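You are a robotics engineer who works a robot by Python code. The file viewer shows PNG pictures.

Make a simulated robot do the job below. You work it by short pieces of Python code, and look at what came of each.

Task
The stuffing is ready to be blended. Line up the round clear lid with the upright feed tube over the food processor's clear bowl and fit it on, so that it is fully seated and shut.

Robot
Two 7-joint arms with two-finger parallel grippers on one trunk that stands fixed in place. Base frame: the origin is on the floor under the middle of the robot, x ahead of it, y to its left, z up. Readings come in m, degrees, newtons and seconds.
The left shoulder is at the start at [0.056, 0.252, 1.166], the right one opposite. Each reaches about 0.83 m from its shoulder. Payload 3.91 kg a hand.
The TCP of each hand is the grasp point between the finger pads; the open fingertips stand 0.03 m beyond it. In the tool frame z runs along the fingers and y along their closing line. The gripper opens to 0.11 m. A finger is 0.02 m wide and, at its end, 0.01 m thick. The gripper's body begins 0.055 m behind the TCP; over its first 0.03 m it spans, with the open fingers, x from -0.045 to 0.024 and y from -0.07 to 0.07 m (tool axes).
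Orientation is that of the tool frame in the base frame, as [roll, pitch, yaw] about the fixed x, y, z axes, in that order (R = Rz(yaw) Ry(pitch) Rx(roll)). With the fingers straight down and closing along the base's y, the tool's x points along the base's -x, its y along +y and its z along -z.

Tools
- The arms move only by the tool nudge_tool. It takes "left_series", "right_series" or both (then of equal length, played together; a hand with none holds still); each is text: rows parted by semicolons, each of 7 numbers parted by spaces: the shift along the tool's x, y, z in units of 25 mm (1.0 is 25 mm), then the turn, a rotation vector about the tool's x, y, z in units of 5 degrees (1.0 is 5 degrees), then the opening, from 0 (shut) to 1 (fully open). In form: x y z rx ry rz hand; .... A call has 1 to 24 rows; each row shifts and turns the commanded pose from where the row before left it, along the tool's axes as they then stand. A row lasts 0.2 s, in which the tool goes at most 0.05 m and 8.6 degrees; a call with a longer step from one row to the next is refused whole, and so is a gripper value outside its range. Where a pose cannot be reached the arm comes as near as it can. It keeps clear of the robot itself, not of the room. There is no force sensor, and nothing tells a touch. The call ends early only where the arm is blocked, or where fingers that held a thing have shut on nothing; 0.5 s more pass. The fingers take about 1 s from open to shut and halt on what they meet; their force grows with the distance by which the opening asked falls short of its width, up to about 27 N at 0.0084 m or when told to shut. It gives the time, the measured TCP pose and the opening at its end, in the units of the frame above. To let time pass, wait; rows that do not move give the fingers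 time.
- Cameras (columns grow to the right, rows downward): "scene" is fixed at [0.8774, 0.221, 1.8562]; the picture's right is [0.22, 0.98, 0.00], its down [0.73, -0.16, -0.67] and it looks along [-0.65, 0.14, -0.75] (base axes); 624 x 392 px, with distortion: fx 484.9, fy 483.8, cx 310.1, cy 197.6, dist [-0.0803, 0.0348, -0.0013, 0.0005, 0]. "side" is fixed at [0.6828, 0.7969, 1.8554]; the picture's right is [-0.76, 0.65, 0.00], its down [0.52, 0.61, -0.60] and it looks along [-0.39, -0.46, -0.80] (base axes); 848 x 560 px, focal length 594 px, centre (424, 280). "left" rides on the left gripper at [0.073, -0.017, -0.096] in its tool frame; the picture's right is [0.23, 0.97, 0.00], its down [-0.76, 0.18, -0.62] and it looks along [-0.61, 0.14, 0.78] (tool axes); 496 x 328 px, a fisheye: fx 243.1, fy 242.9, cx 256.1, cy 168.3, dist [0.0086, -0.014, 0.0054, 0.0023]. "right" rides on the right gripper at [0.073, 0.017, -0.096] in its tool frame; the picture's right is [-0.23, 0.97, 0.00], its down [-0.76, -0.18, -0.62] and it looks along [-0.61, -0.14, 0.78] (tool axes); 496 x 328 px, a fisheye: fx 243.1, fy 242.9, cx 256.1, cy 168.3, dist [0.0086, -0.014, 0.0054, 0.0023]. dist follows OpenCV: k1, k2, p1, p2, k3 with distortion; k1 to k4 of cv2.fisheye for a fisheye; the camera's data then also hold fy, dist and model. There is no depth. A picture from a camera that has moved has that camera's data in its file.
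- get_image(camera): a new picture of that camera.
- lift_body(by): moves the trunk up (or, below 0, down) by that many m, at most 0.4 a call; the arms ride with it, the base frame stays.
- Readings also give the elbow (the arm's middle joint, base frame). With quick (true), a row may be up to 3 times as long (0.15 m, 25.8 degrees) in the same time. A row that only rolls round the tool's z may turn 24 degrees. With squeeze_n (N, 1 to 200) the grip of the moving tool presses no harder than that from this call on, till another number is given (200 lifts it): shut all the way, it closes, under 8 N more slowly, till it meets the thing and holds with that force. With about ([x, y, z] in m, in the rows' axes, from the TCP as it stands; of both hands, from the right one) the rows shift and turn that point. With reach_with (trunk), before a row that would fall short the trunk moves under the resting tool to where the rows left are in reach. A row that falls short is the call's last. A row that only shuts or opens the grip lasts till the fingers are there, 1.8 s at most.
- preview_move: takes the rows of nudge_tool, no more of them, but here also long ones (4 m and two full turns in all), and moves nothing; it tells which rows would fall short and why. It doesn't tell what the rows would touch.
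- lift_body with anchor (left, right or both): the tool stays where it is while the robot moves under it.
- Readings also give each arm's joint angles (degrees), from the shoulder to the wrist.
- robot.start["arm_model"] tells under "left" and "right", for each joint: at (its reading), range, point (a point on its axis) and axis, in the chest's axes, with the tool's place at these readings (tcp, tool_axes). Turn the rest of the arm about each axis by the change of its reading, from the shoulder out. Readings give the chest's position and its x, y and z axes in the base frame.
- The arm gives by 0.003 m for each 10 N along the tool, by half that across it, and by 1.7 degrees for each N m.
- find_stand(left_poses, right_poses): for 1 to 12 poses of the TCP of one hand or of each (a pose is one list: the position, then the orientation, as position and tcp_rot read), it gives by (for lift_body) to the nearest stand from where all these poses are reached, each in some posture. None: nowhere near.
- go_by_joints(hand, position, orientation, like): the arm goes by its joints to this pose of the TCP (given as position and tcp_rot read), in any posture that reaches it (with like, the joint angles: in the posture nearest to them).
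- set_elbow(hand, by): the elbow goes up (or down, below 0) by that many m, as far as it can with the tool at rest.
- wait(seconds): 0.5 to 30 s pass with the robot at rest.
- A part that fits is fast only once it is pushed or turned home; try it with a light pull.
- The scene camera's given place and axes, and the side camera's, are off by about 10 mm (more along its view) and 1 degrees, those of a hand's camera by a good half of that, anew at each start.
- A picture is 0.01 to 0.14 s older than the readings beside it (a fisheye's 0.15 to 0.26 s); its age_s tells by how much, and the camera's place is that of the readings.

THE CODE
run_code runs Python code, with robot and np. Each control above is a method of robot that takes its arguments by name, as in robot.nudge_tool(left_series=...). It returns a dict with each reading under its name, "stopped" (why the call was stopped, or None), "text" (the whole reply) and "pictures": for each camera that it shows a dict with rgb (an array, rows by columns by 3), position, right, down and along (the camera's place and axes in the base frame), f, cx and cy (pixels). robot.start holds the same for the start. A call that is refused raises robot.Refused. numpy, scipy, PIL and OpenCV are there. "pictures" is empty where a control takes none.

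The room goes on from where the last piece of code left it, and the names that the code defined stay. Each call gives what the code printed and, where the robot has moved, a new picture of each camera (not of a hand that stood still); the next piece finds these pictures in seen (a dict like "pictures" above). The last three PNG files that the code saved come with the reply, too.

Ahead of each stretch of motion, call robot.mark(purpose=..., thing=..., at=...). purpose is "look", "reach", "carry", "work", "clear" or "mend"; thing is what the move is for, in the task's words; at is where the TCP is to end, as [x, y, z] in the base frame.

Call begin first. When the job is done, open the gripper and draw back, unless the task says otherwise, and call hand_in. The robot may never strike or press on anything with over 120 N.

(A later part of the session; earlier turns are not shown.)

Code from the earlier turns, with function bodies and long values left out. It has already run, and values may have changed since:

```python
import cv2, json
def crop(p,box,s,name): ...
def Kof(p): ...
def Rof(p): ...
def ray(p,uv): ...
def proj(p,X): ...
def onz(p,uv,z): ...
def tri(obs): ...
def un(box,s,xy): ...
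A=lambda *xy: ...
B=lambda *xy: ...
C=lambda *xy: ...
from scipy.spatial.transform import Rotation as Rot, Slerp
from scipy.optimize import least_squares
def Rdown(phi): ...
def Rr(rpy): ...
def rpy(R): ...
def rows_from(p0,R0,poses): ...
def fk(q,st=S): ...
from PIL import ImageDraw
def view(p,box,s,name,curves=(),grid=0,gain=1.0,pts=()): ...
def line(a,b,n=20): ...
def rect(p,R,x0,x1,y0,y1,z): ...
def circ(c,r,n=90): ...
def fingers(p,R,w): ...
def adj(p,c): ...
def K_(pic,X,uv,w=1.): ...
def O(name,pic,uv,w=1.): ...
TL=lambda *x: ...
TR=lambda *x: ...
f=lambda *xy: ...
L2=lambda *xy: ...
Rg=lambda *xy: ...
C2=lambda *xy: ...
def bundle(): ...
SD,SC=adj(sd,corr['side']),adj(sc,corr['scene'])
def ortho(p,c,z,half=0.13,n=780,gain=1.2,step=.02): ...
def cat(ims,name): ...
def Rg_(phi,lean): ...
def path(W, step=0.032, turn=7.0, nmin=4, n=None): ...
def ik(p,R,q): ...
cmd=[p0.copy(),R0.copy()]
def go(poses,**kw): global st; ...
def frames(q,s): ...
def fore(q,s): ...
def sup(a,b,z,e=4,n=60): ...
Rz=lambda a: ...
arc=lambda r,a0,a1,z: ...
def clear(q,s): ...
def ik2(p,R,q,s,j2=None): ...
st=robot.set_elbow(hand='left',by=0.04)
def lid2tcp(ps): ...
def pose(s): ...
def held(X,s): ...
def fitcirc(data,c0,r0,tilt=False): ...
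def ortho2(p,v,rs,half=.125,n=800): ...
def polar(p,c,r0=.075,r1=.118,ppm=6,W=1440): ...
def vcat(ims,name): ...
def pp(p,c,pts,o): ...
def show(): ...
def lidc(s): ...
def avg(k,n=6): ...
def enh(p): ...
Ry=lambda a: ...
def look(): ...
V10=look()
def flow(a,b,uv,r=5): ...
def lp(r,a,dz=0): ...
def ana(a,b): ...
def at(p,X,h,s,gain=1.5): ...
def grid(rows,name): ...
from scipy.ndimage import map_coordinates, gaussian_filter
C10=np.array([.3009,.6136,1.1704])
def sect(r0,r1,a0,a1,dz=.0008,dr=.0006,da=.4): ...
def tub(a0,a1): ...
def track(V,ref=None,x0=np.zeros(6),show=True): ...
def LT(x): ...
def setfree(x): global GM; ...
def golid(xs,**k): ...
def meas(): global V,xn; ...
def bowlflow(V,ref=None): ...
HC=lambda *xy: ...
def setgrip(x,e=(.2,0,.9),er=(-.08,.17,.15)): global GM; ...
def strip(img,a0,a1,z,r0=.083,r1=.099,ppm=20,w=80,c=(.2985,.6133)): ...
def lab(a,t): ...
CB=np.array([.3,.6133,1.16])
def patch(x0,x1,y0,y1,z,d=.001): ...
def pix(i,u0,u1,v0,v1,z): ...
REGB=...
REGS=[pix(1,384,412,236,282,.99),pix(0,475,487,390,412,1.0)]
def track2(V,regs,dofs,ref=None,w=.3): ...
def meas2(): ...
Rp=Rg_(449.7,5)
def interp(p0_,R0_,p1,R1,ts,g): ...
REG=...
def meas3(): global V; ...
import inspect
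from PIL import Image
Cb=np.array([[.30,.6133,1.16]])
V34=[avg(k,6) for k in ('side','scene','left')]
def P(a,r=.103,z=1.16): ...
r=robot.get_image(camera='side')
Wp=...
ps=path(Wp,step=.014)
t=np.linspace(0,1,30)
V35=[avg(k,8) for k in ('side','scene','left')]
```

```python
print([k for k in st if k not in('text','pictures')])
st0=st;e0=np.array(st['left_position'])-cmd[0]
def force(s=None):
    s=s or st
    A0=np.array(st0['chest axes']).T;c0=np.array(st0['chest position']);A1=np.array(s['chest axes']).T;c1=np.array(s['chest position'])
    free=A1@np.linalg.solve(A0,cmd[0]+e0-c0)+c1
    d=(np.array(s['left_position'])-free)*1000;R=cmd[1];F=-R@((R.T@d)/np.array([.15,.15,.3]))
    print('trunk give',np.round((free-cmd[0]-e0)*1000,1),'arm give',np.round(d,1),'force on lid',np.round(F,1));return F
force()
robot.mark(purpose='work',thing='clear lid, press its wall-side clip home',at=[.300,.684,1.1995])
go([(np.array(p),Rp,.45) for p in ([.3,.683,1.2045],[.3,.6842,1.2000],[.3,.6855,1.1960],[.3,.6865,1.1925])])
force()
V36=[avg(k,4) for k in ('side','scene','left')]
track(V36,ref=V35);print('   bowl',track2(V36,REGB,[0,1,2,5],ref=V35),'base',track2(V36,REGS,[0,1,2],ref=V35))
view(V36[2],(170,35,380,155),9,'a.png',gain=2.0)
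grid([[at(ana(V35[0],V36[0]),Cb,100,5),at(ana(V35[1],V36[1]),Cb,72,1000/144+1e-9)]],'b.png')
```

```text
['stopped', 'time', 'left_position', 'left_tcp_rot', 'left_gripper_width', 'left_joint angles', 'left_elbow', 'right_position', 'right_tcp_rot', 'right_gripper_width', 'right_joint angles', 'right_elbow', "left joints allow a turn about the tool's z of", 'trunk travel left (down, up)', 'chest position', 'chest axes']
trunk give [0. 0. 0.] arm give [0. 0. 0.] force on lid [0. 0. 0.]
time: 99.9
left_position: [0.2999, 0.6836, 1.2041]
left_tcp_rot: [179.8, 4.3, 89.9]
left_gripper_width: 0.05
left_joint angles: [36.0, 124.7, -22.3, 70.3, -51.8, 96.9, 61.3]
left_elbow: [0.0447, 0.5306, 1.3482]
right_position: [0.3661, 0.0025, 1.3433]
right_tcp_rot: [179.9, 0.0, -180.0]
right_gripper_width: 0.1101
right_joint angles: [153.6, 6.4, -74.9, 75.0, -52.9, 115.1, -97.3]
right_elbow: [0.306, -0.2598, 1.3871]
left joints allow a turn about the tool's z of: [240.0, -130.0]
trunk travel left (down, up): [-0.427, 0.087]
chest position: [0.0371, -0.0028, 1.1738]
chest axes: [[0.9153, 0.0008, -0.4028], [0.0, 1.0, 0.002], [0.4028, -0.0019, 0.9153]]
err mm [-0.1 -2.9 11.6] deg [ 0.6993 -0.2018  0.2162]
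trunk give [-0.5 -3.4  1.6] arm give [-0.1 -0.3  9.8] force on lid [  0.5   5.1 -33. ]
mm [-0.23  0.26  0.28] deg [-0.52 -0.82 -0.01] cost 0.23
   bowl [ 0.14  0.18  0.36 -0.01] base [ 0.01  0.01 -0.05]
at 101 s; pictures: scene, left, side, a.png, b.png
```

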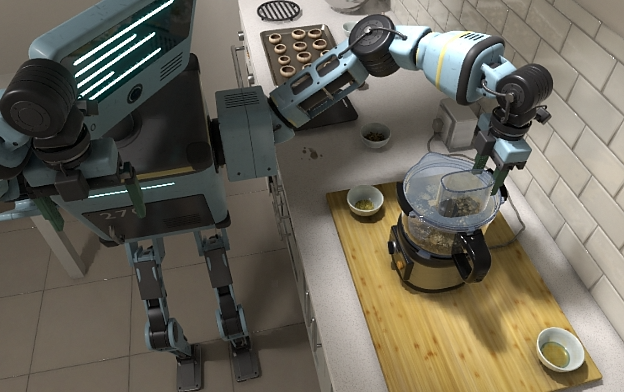

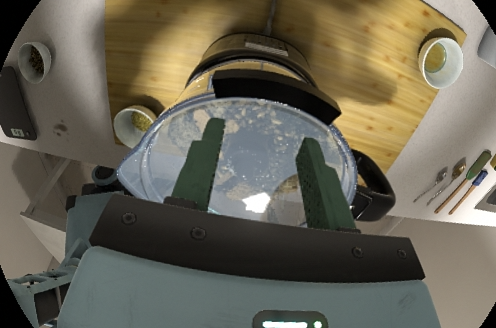

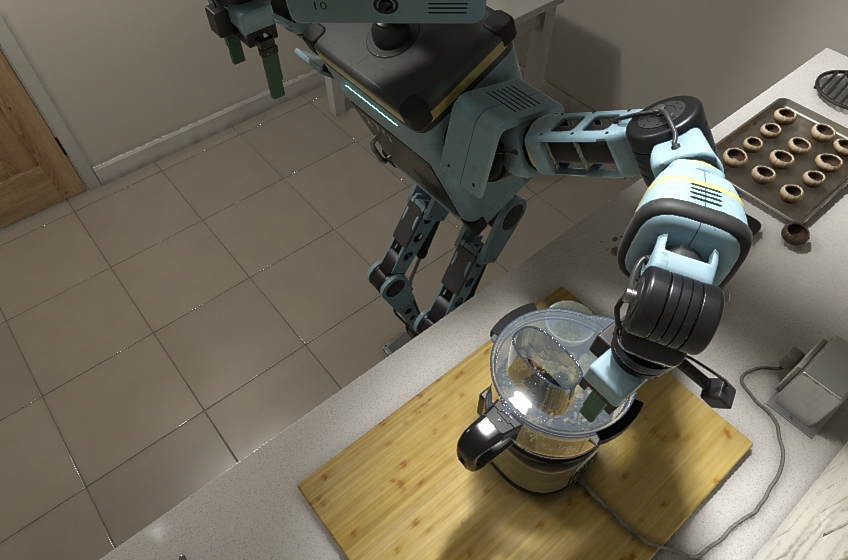

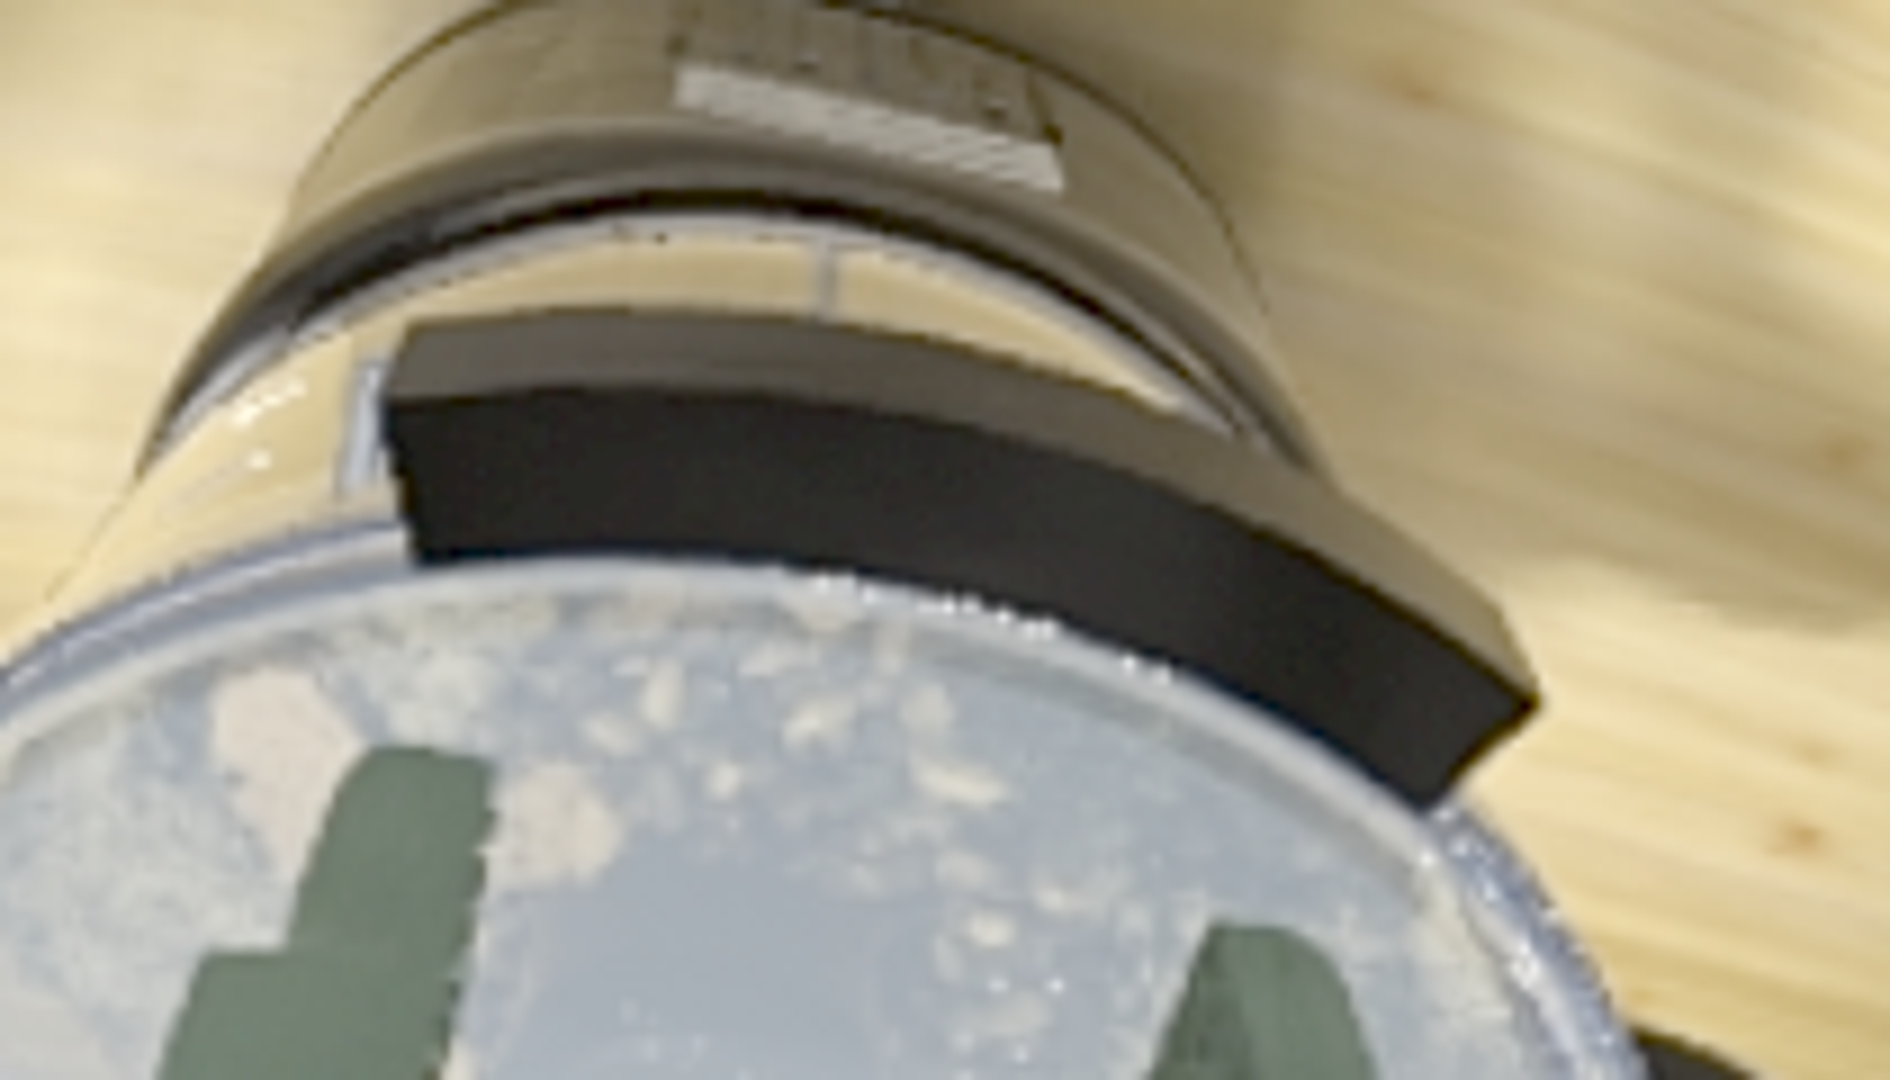

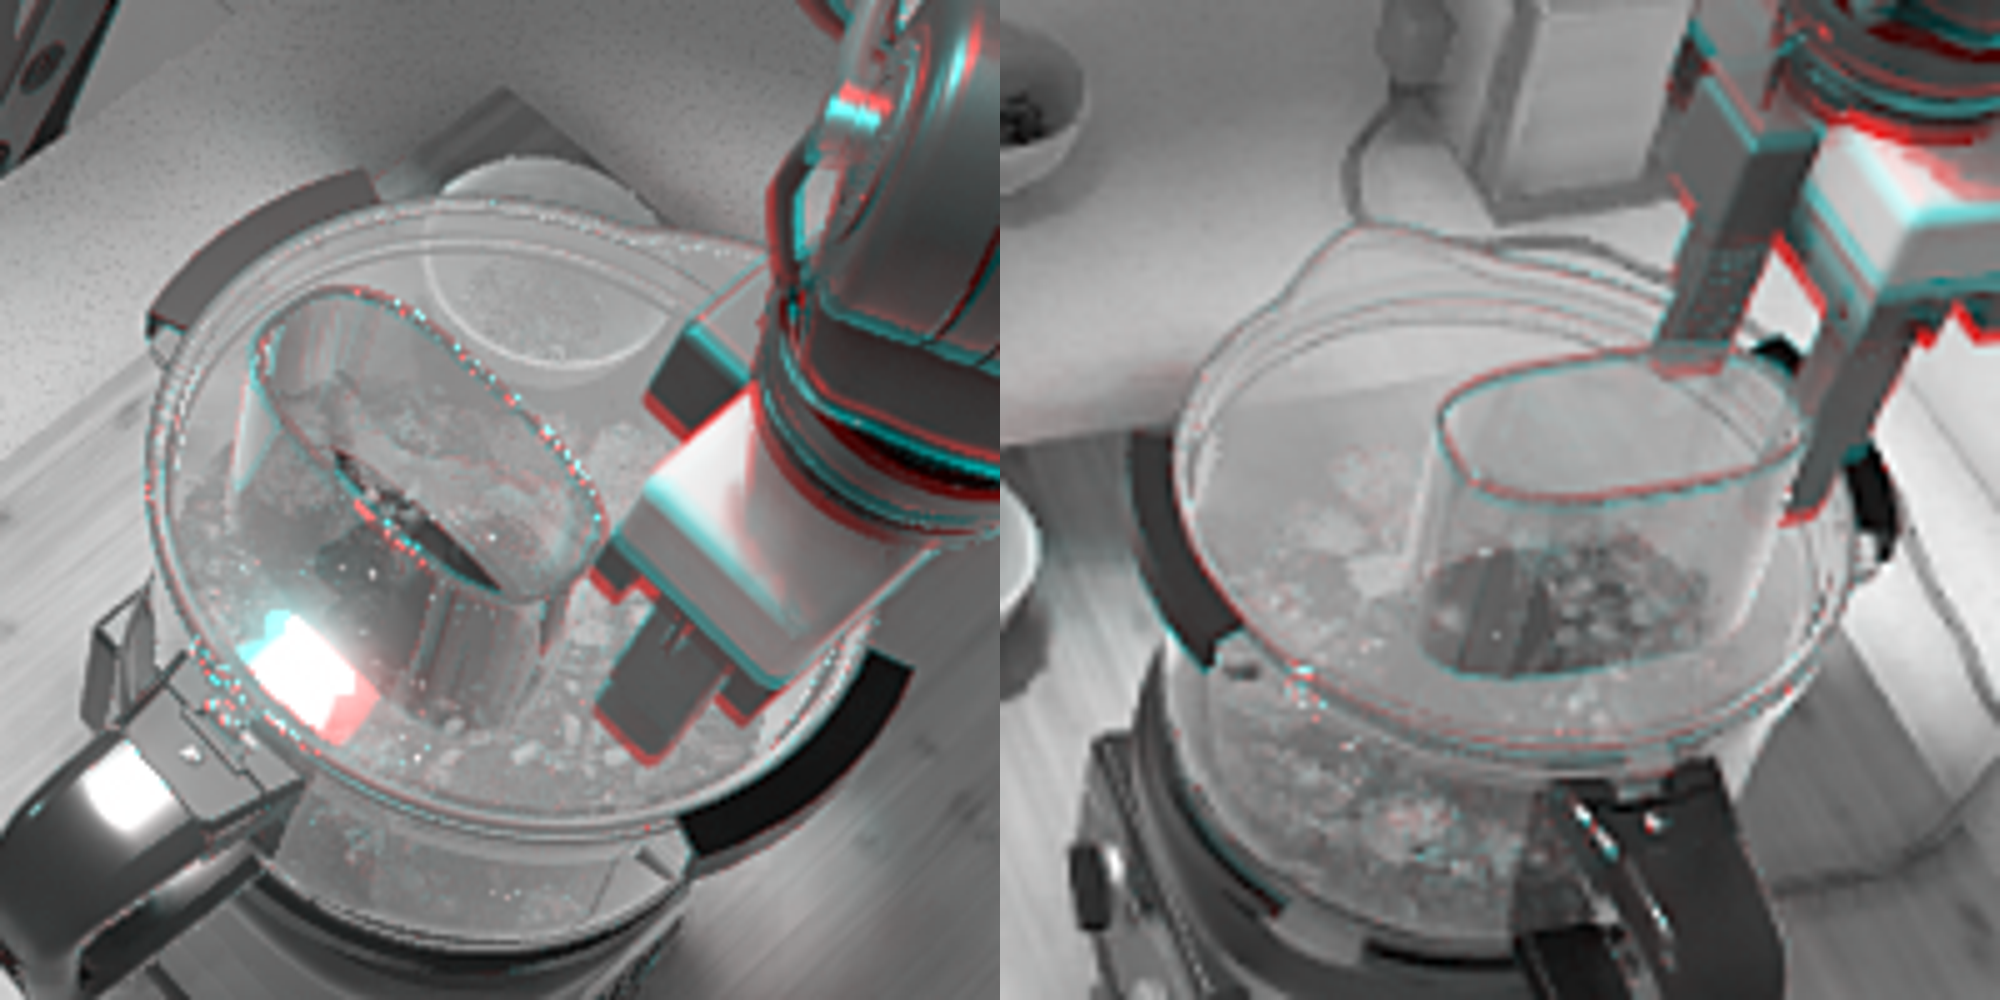

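```python
Ns=[f'V{i}' for i in range(8,37)]
tiles=[]
for n in Ns+['V36']:
    im=view(globals()[n][0],(498,385,542,429),7,None);ImageDraw.Draw(im).text((4,4),n,fill='red');tiles.append(im)
grid([tiles[i:i+6] for i in range(0,30,6)],'a.png')
print([(i,len(X),np.round(X.mean(0),3)) for i,X in REG]);print([(i,len(X),np.round(X.mean(0),3)) for i,X in REGB]);print(CB)
```

```text
[(0, 405, array([0.04 , 0.093, 0.001])), (0, 405, array([-0.034,  0.095,  0.001])), (0, 837, array([0.003, 0.094, 0.001])), (0, 651, array([0.003, 0.104, 0.001])), (0, 1260, array([-0.006, -0.104, -0.003])), (0, 247, array([ 0.032, -0.096, -0.003])), (0, 285, array([-0.043, -0.092, -0.003])), (0, 855, array([-0.002, -0.094, -0.003])), (0, 1155, array([ 0.044, -0.039,  0.069])), (1, 405, array([-0.043, -0.091, -0.003])), (1, 1100, array([-0.004, -0.093, -0.003])), (1, 285, array([ 0.032, -0.095, -0.003])), (1, 837, array([-0.07 , -0.062, -0.003])), (1, 1375, array([ 0.048, -0.035,  0.069])), (1, 570, array([0.036, 0.092, 0.001]))]
[(0, 160, array([ 0.113, -0.02 , -0.005])), (0, 144, array([ 0.113,  0.017, -0.005])), (0, 276, array([ 0.11 , -0.002, -0.004])), (0, 420, array([ 0.167, -0.014, -0.035])), (0, 480, array([ 0.16 ,  0.008, -0.07 ])), (1, 540, array([ 0.158,  0.   , -0.08 ])), (1, 384, array([ 0.145,  0.028, -0.035])), (1, 156, array([ 0.112, -0.003, -0.004])), (1, 760, array([ 0.053, -0.062, -0.11 ])), (0, 845, array([ 0.053,  0.058, -0.105])), (0, 252, array([ 0.048,  0.089, -0.003]))]
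[0.3    0.6133 1.16  ]
at 101 s; pictures: a.png
```

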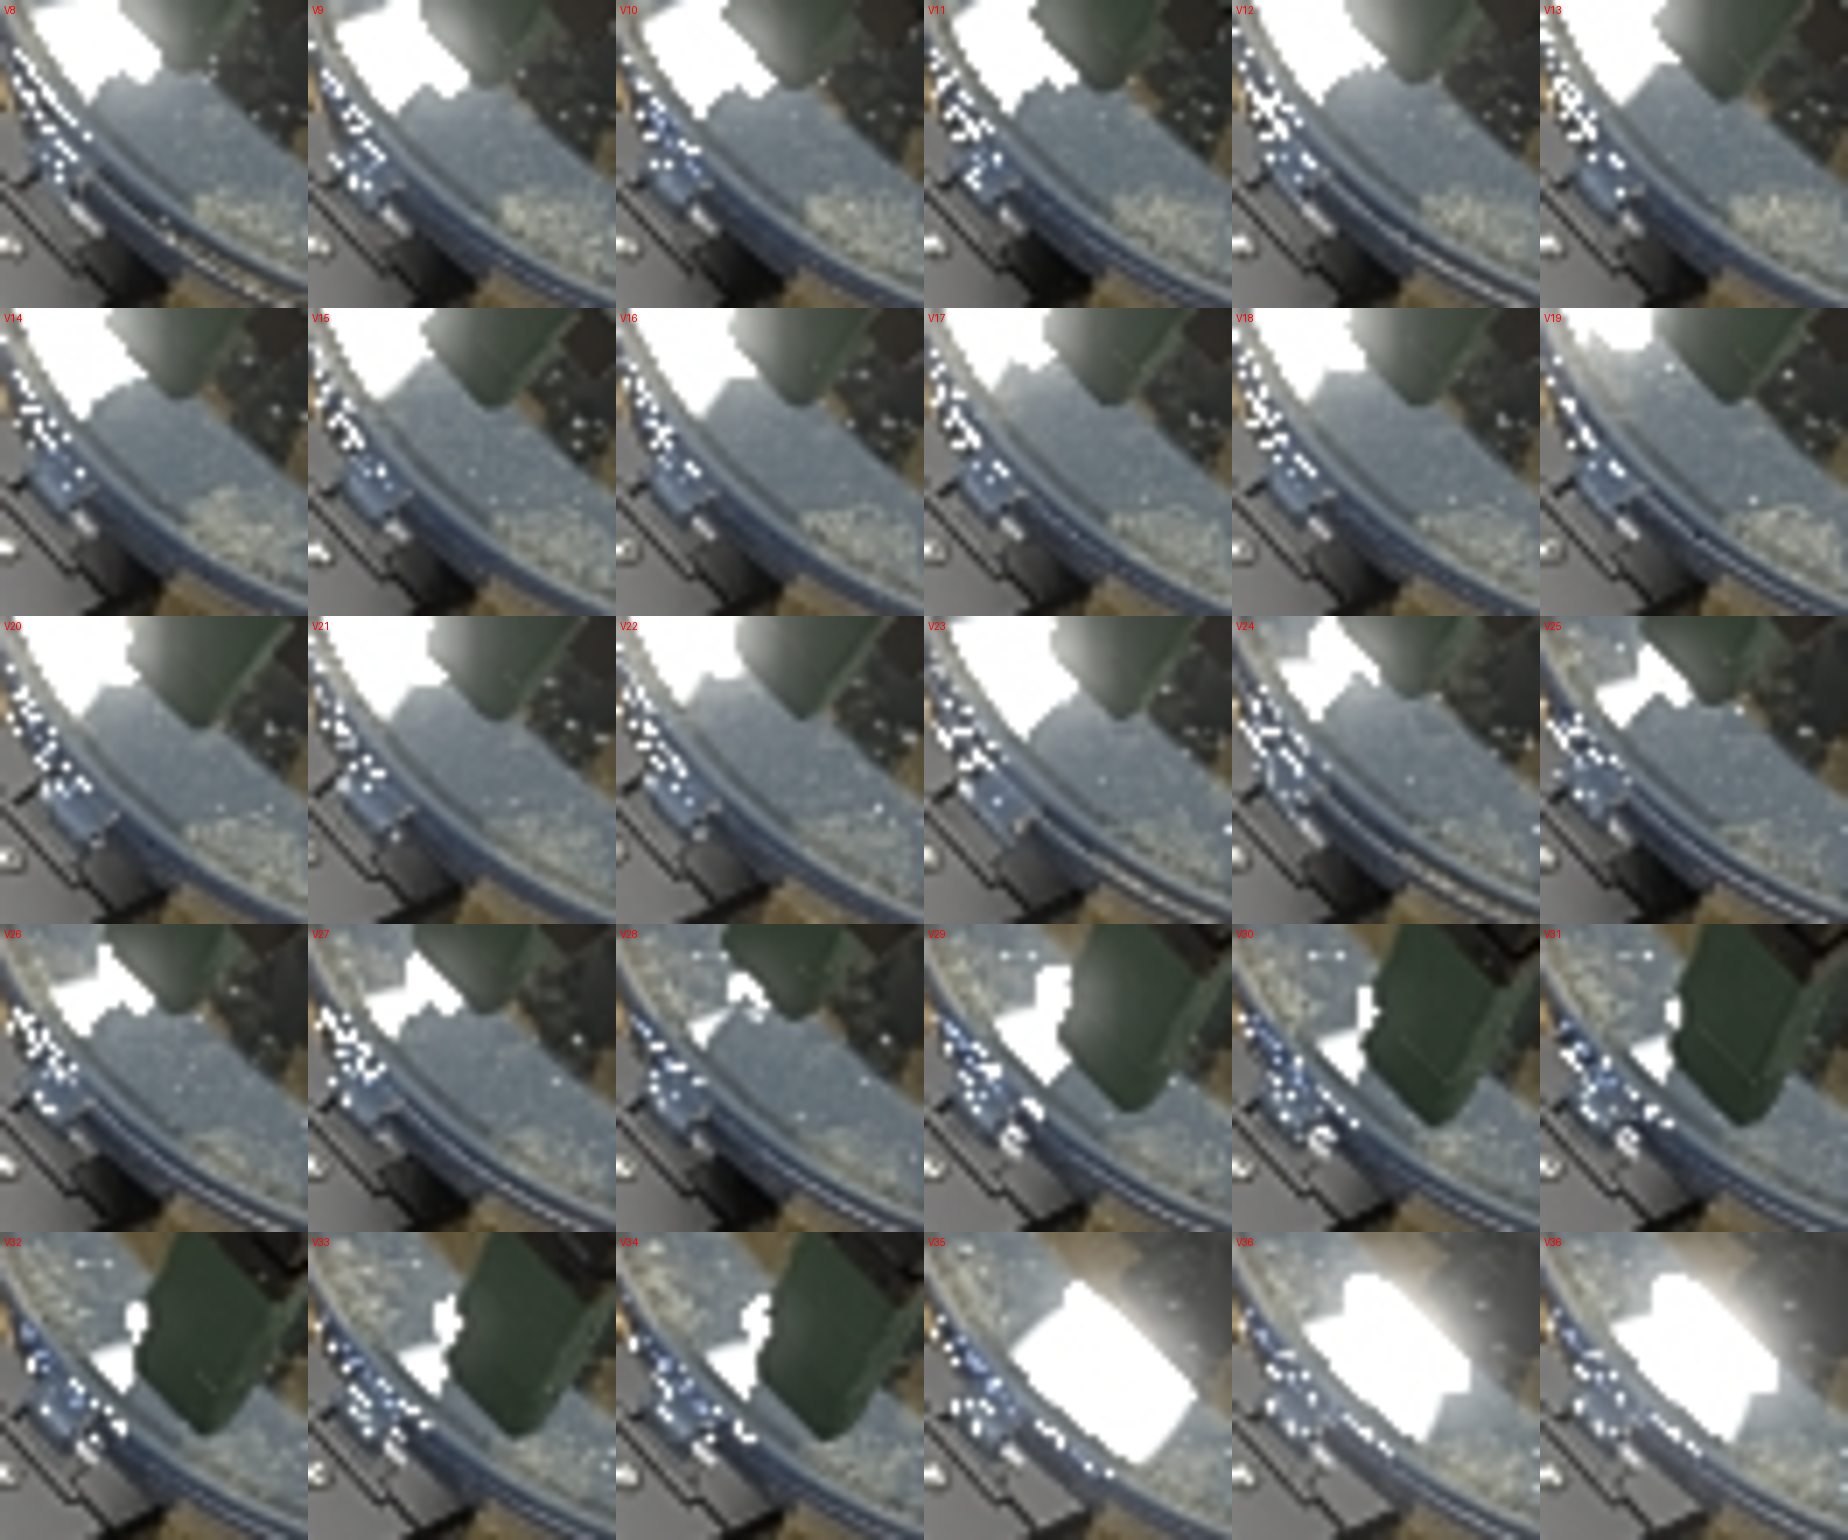

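```python
from scipy.ndimage import gaussian_filter as gf
def lin(p,gam=2.2): return ((p['rgb']/255.)**gam)@[.45,.45,.1]
def grads(p,s=.8):
    I=lin(p);return gf(I,s,order=(0,1)),gf(I,s,order=(1,0)),gf(I,1.5)
def findedge(G,u,n,w=1.5):
    ts=np.arange(-w,w+.001,.1);U=u[:,None,:]+ts[None,:,None]*n[:,None,:]
    g=sum(map_coordinates(G[k],[U[...,1],U[...,0]],order=3,prefilter=False)*n[:,k,None] for k in(0,1))
    j=g.argmax(1);ok=(j>0)&(j<len(ts)-1);j=np.clip(j,1,len(ts)-2);i=np.arange(len(u))
    a,b,c=g[i,j-1],g[i,j],g[i,j+1];d=ts[j]+.1*.5*(a-c)/np.minimum(a-2*b+c,-1e-12)
    d=np.where(ok,d,0);v=u+d[:,None]*n
    gg=np.stack([map_coordinates(G[k],[v[:,1],v[:,0]],order=1) for k in(0,1,2)],1)
    ok&=((gg[:,:2]*n).sum(1)>.93*np.linalg.norm(gg[:,:2],axis=1))
    return v,ok,b/(gg[:,2]+.01)
def edgels(p,X,thr=.12):
    # edge points of picture p lying inside the projected patch X, with their 3D place taken from the patch
    G=grads(p);u=proj(p,X);px=np.unique(np.round(u).astype(int),axis=0)
    g=np.c_[G[0][px[:,1],px[:,0]],G[1][px[:,1],px[:,0]]];n=g/np.linalg.norm(g,axis=1,keepdims=True)
    v,ok,s=findedge(G,px.astype(float),n,.6);ok&=s>thr
    return onz(p,v[ok],X[:,2].mean()),n[ok]
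RG={'-y':sect(.0915,.111,243,298),'+y':sect(.0915,.112,64,116),'tube':tub(0,360),'spout':sect(.090,.115,150,240,dz=0)}
E=[]
for i in(0,1):
    for k,X in RG.items():
        Xe,n=edgels(V10[i],X+C10,.2 if 'y' in k else .06);E.append((i,k,Xe-C10,n))
cols={'-y':'red','+y':'lime','tube':'magenta','spout':'cyan'}
grid([[view(V10[i],b,s,None,curves=[(X+C10,cols[k]) for j,k,X,n in E if j==i]) for i,b,s in((0,(465,275,665,475),5),(1,(390,135,515,260),8))]],'a.png')
```

```text
at 101 s; pictures: a.png
```

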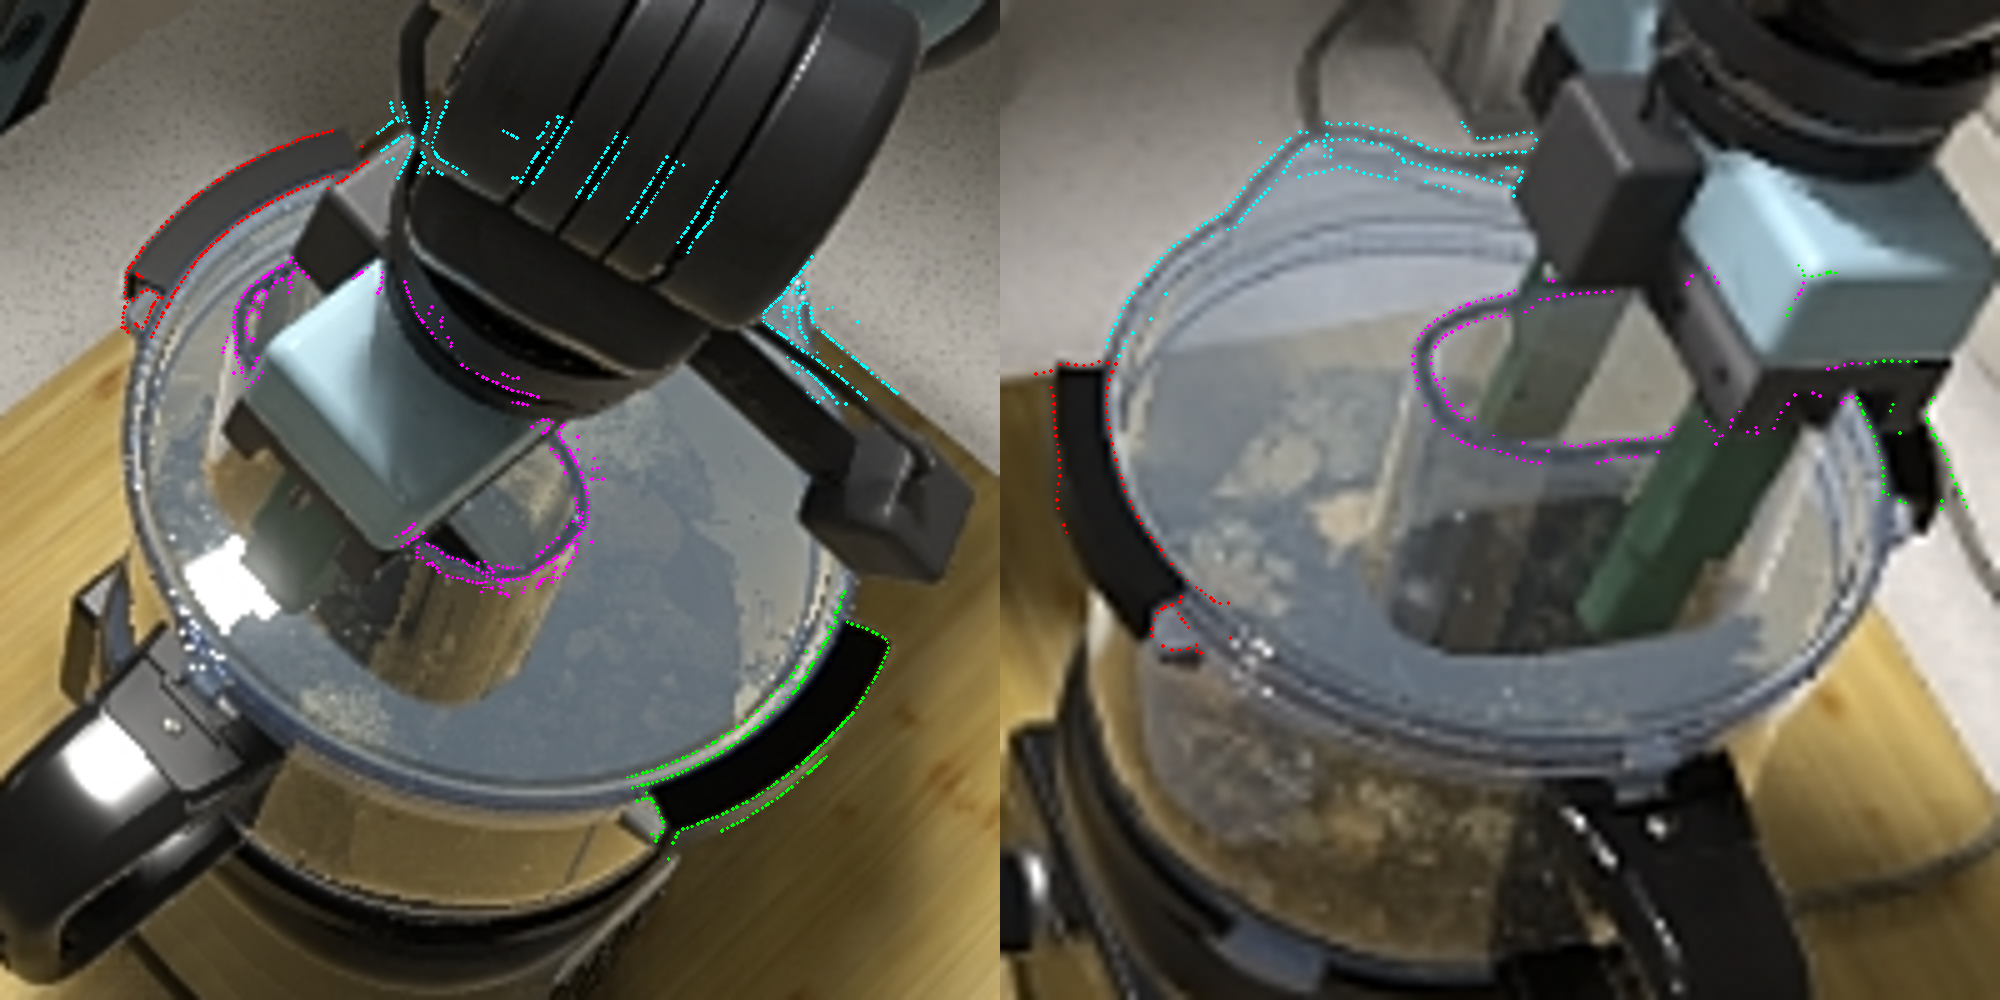

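```python
def zoomuv(i,X):
    b,s,o=((465,275),5,0) if i==0 else ((390,135),8,1000)
    return (proj(V10[i],X+C10)+.5-b)*s+[o,0]
E2=[]
for i,k,X,n in E:
    z=zoomuv(i,X);r_=np.hypot(X[:,0],X[:,1]);a_=np.degrees(np.arctan2(X[:,1],X[:,0]))%360
    if k=='spout':
        if i==0: continue
        m=(z[:,0]<1290)&(n[:,0]<0)
    elif k=='tube':
        m=((z[:,0]<290)&(z[:,1]<350))|((z[:,0]>450)&(z[:,1]>450)&(z[:,1]<588)) if i==0 else (z[:,0]<1520)|((z[:,0]<1650)&(z[:,1]>420))
    elif k=='-y':
        m=(z[:,1]<290)&(z[:,0]<335) if i==0 else (z[:,0]>1052)&(z[:,0]<1186)&(z[:,1]<625)
    else:
        m=(a_>66.5)&(a_<114) if i==0 else (z[:,1]>435)&(z[:,0]<1905)
    E2.append((i,k,X[m],n[m]))
EX=[np.vstack([X for j,k,X,n in E2 if j==i]) for i in(0,1)];EN=[np.vstack([n for j,k,X,n in E2 if j==i]) for i in(0,1)]
EO=[np.zeros(len(X)) for X in EX];EW=[np.ones(len(X)) for X in EX]
def mv(X,x): return X@Rot.from_rotvec(x[3:],degrees=True).as_matrix().T+C10+x[:3]/1000
def etrack(W,x0,ws=(2.2,1.5,1,.8)):
    x=np.array(x0,float);G=[grads(p) for p in W[:2]]
    for w in ws:
        F=[findedge(G[i],proj(V10[i],mv(EX[i],x))+EO[i][:,None]*EN[i],EN[i],w) for i in(0,1)]
        rr=lambda x:[((F[i][0]-proj(V10[i],mv(EX[i],x)))*EN[i]).sum(1)-EO[i] for i in(0,1)]
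        s=least_squares(lambda x:np.concatenate([(r*EW[i])[F[i][1]] for i,r in enumerate(rr(x))]),x,loss='cauchy',f_scale=.12*w,diff_step=None,x_scale=1.0,jac='3-point');x=s.x
    return x,[np.where(F[i][1],r,np.nan) for i,r in enumerate(rr(x))]
X6={};RS={}
def best(W,cands):
    out=[etrack(W,c) for c in cands];sc_=[sum(np.nansum(np.exp(-(r/.15)**2)) for r in o[1]) for o in out];return out[int(np.argmax(sc_))],max(sc_)
prev=np.zeros(6)
for n in Ns:
    (x,r),s_=best(globals()[n],[prev,np.zeros(6),[0,0,-2,-1.2,0,0],[-.5,-.5,-2,1.2,0,0],[0,0,4,0,0,0]]);X6[n]=x;RS[n]=r;prev=x
import warnings;warnings.simplefilter('ignore')
for it in range(2):
    for i in(0,1):
        M=np.array([RS[n][i] for n in Ns]);md=np.nan_to_num(np.nanmedian(M,0));EO[i]+=md
        sg=np.sqrt(np.nanmean((M-md)**2,0));EW[i]=np.where(np.isfinite(M).mean(0)>.75,.1/np.maximum(np.nan_to_num(sg,nan=1),.06),0)
    for n in Ns: X6[n],RS[n]=etrack(globals()[n],X6[n],(1,.8))
hh=lambda x,a,r=100:x[2]+np.radians(x[3]*r*np.sin(np.radians(a))-x[4]*r*np.cos(np.radians(a)))
B3={n:track2(globals()[n],REGB,[0,1,5]) for n in Ns}
def rep(n):
    x=X6[n];b=B3[n];lipc=(mv(np.array([[0,0,-.011]]),x)[0]-C10)*1000
    print(n,'rel %5.2f %5.2f yaw %5.2f | z %5.2f rx %5.2f ry %5.2f |'%(lipc[0]-b[0],lipc[1]-b[1],x[5]-b[2],*x[2:5]),' '.join('%5.1f'%hh(x,a) for a in(0,67,112,180,247,292)),'| rms %.2f'%np.nanstd(np.concatenate([RS[n][i][EW[i]>.8] for i in(0,1)])))
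for n in Ns: rep(n)
```

```text
V8 rel -0.45 -0.25 yaw  0.04 | z  4.62 rx -0.03 ry -0.47 |   5.4   4.9   4.3   3.8   4.3   5.0 | rms 0.09
V9 rel  0.09  0.08 yaw  0.02 | z  0.12 rx  0.05 ry -0.35 |   0.7   0.4  -0.0  -0.5  -0.2   0.3 | rms 0.06
V10 rel  0.01  0.04 yaw -0.02 | z  0.00 rx -0.01 ry  0.00 |  -0.0  -0.0  -0.0   0.0   0.0   0.0 | rms 0.07
V11 rel -0.82  0.23 yaw -0.21 | z  0.09 rx -0.05 ry  0.38 |  -0.6  -0.3   0.3   0.8   0.4  -0.1 | rms 0.07
V12 rel -0.37  0.40 yaw -0.47 | z  2.42 rx -0.56 ry -0.57 |   3.4   1.9   1.1   1.4   2.9   3.7 | rms 0.08
V13 rel -0.63  0.36 yaw  0.47 | z -1.28 rx -1.14 ry -0.13 |  -1.1  -3.0  -3.2  -1.5   0.5   0.7 | rms 0.07
V14 rel -0.81  0.36 yaw  0.18 | z -1.67 rx -0.80 ry -0.15 |  -1.4  -2.9  -3.1  -1.9  -0.5  -0.3 | rms 0.07
V15 rel -1.03  0.31 yaw  0.24 | z -1.81 rx -1.39 ry  0.01 |  -1.8  -4.1  -4.1  -1.8   0.4   0.4 | rms 0.07
V16 rel -0.73  0.25 yaw  0.34 | z -2.12 rx -1.07 ry -0.38 |  -1.4  -3.6  -4.1  -2.8  -0.7  -0.1 | rms 0.06
V17 rel -0.70  0.33 yaw  0.42 | z -1.51 rx -1.43 ry -0.71 |  -0.3  -3.3  -4.3  -2.8   0.3   1.3 | rms 0.07
V18 rel -0.86  0.28 yaw  0.35 | z -2.01 rx -1.30 ry -0.59 |  -1.0  -3.7  -4.5  -3.0  -0.3   0.5 | rms 0.07
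V19 rel -0.39  0.38 yaw  0.55 | z -0.14 rx -1.97 ry -1.08 |   1.7  -2.6  -4.0  -2.0   2.3   3.8 | rms 0.08
V20 rel -0.58  0.33 yaw  2.72 | z -2.16 rx -1.14 ry -0.50 |  -1.3  -3.7  -4.3  -3.0  -0.7   0.0 | rms 0.09
V21 rel -0.73  0.17 yaw  2.58 | z -2.17 rx -1.14 ry -0.41 |  -1.5  -3.7  -4.3  -2.9  -0.6  -0.1 | rms 0.07
V22 rel -0.54  0.24 yaw  2.37 | z -1.45 rx -1.39 ry -0.67 |  -0.3  -3.2  -4.1  -2.6   0.3   1.2 | rms 0.08
V23 rel -0.96  0.11 yaw  3.30 | z  1.43 rx -0.19 ry -0.40 |   2.1   1.4   0.9   0.7   1.5   2.0 | rms 0.09
V24 rel -0.73 -0.54 yaw  0.48 | z  1.14 rx  0.28 ry -0.89 |   2.7   2.2   1.0  -0.4   0.1   1.3 | rms 0.08
V25 rel -0.69 -0.76 yaw  0.50 | z -1.37 rx  0.92 ry -0.50 |  -0.5   0.5  -0.2  -2.2  -3.2  -2.5 | rms 0.07
V26 rel -0.68 -0.76 yaw  0.50 | z -1.22 rx  0.73 ry -0.50 |  -0.3   0.3  -0.4  -2.1  -2.7  -2.1 | rms 0.07
V27 rel -0.77 -0.76 yaw  0.51 | z -1.39 rx  0.87 ry -0.52 |  -0.5   0.4  -0.3  -2.3  -3.1  -2.4 | rms 0.07
V28 rel -0.75 -0.68 yaw  0.91 | z -2.23 rx  1.31 ry -0.56 |  -1.3   0.3  -0.5  -3.2  -4.7  -4.0 | rms 0.07
V29 rel -0.67 -0.64 yaw  0.83 | z -2.08 rx  1.27 ry -0.50 |  -1.2   0.3  -0.4  -3.0  -4.5  -3.8 | rms 0.08
V30 rel -0.58 -0.69 yaw  0.87 | z -2.86 rx  1.71 ry -0.55 |  -1.9   0.3  -0.5  -3.8  -6.0  -5.3 | rms 0.08
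V31 rel -0.66 -0.71 yaw  0.85 | z -3.04 rx  1.81 ry -0.52 |  -2.1   0.2  -0.5  -3.9  -6.3  -5.6 | rms 0.08
V32 rel -0.56 -0.56 yaw  0.88 | z -3.02 rx  1.78 ry -0.58 |  -2.0   0.2  -0.5  -4.0  -6.3  -5.5 | rms 0.09
V33 rel -0.50 -0.58 yaw  0.84 | z -2.95 rx  1.78 ry -0.53 |  -2.0   0.3  -0.4  -3.9  -6.2  -5.5 | rms 0.08
V34 rel -0.55 -0.61 yaw  0.88 | z -3.01 rx  1.74 ry -0.47 |  -2.2   0.1  -0.5  -3.8  -6.1  -5.5 | rms 0.09
V35 rel -0.54 -0.62 yaw  0.97 | z -2.55 rx  1.75 ry  0.23 |  -3.0   0.1   0.4  -2.2  -5.2  -5.5 | rms 0.09
V36 rel -0.67 -0.51 yaw  0.98 | z -2.16 rx  1.22 ry -0.65 |  -1.0   0.2  -0.6  -3.3  -4.6  -3.7 | rms 0.08
at 101 s; pictures: none, as the robot has not moved
```

```python
def strip2(p,c,R=np.eye(3),a0=-30,a1=330,r0=.085,r1=.118,ppm=7,ppd=5.5,gain=1.4):
    rs=np.arange(r1,r0,-.001/ppm);t=np.radians(np.arange(a0,a1,1/ppd));T,Q=np.meshgrid(t,rs)
    X=np.c_[(Q*np.cos(T)).ravel(),(Q*np.sin(T)).ravel(),np.zeros(T.size)]@R.T+c
    u=proj(p,X).astype(np.float32).reshape(*T.shape,2);a=cv2.remap(p['rgb'],u[...,0],u[...,1],cv2.INTER_CUBIC)
    im=Image.fromarray((255*(a/255.)**(1/gain)).astype(np.uint8));d=ImageDraw.Draw(im)
    stp=5 if ppd<10 else 2
    for r in(.09,.095,.1,.105,.11):
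        for a in range(int(np.ceil(a0/stp)*stp),int(a1),stp):
            x=(a-a0)*ppd;y=(r1-r)*1000*ppm;d.ellipse([x-1,y-1,x+1,y+1],fill='red' if a%10 else 'cyan')
            if r==.11 and a%10==0:d.text((x,2),str(a),fill='cyan')
    return im
def lidfr(n): x=X6[n];return C10+x[:3]/1000+[0,0,.0008],Rot.from_rotvec(x[3:],degrees=True).as_matrix()
rows=[]
for p,(c,R) in ((SD,(np.array([.3,.6133,1.1595]),np.eye(3))),(V34[0],lidfr('V34')),(V35[0],lidfr('V35')),(SC,(np.array([.3,.6133,1.1595]),np.eye(3))),(V35[1],lidfr('V35'))):
    rows.append([strip2(p,c,R,a-10,a+10,ppm=9,ppd=16) for a in(0,68,112,180,248,292)])
grid(rows,'a.png')
for nm,us,uc in(('knob',(485,540),(1487,556)),('hub',(475,580),(1473,608))):
    u0=np.round(proj(SD,Cb)[0])-100+np.array(us)/5-.5;u1=np.round(proj(SC,Cb)[0])-72+(np.array(uc)-[1000,0])/(1000/144)-.5
    print(nm,tri([(SD,u0),(SC,u1)]))
print('bowl at start',track2([SD,SC],REGB,[0,1,5]))
```

```text
knob (array([0.3011, 0.6127, 1.1402]), [array([ 0. , -0.1]), array([0., 0.])])
hub (array([0.3002, 0.6135, 1.1167]), [array([-0. ,  0.1]), array([-0. , -0.1])])
bowl at start [ 0.09 -0.08  0.09]
at 101 s; pictures: a.png
```

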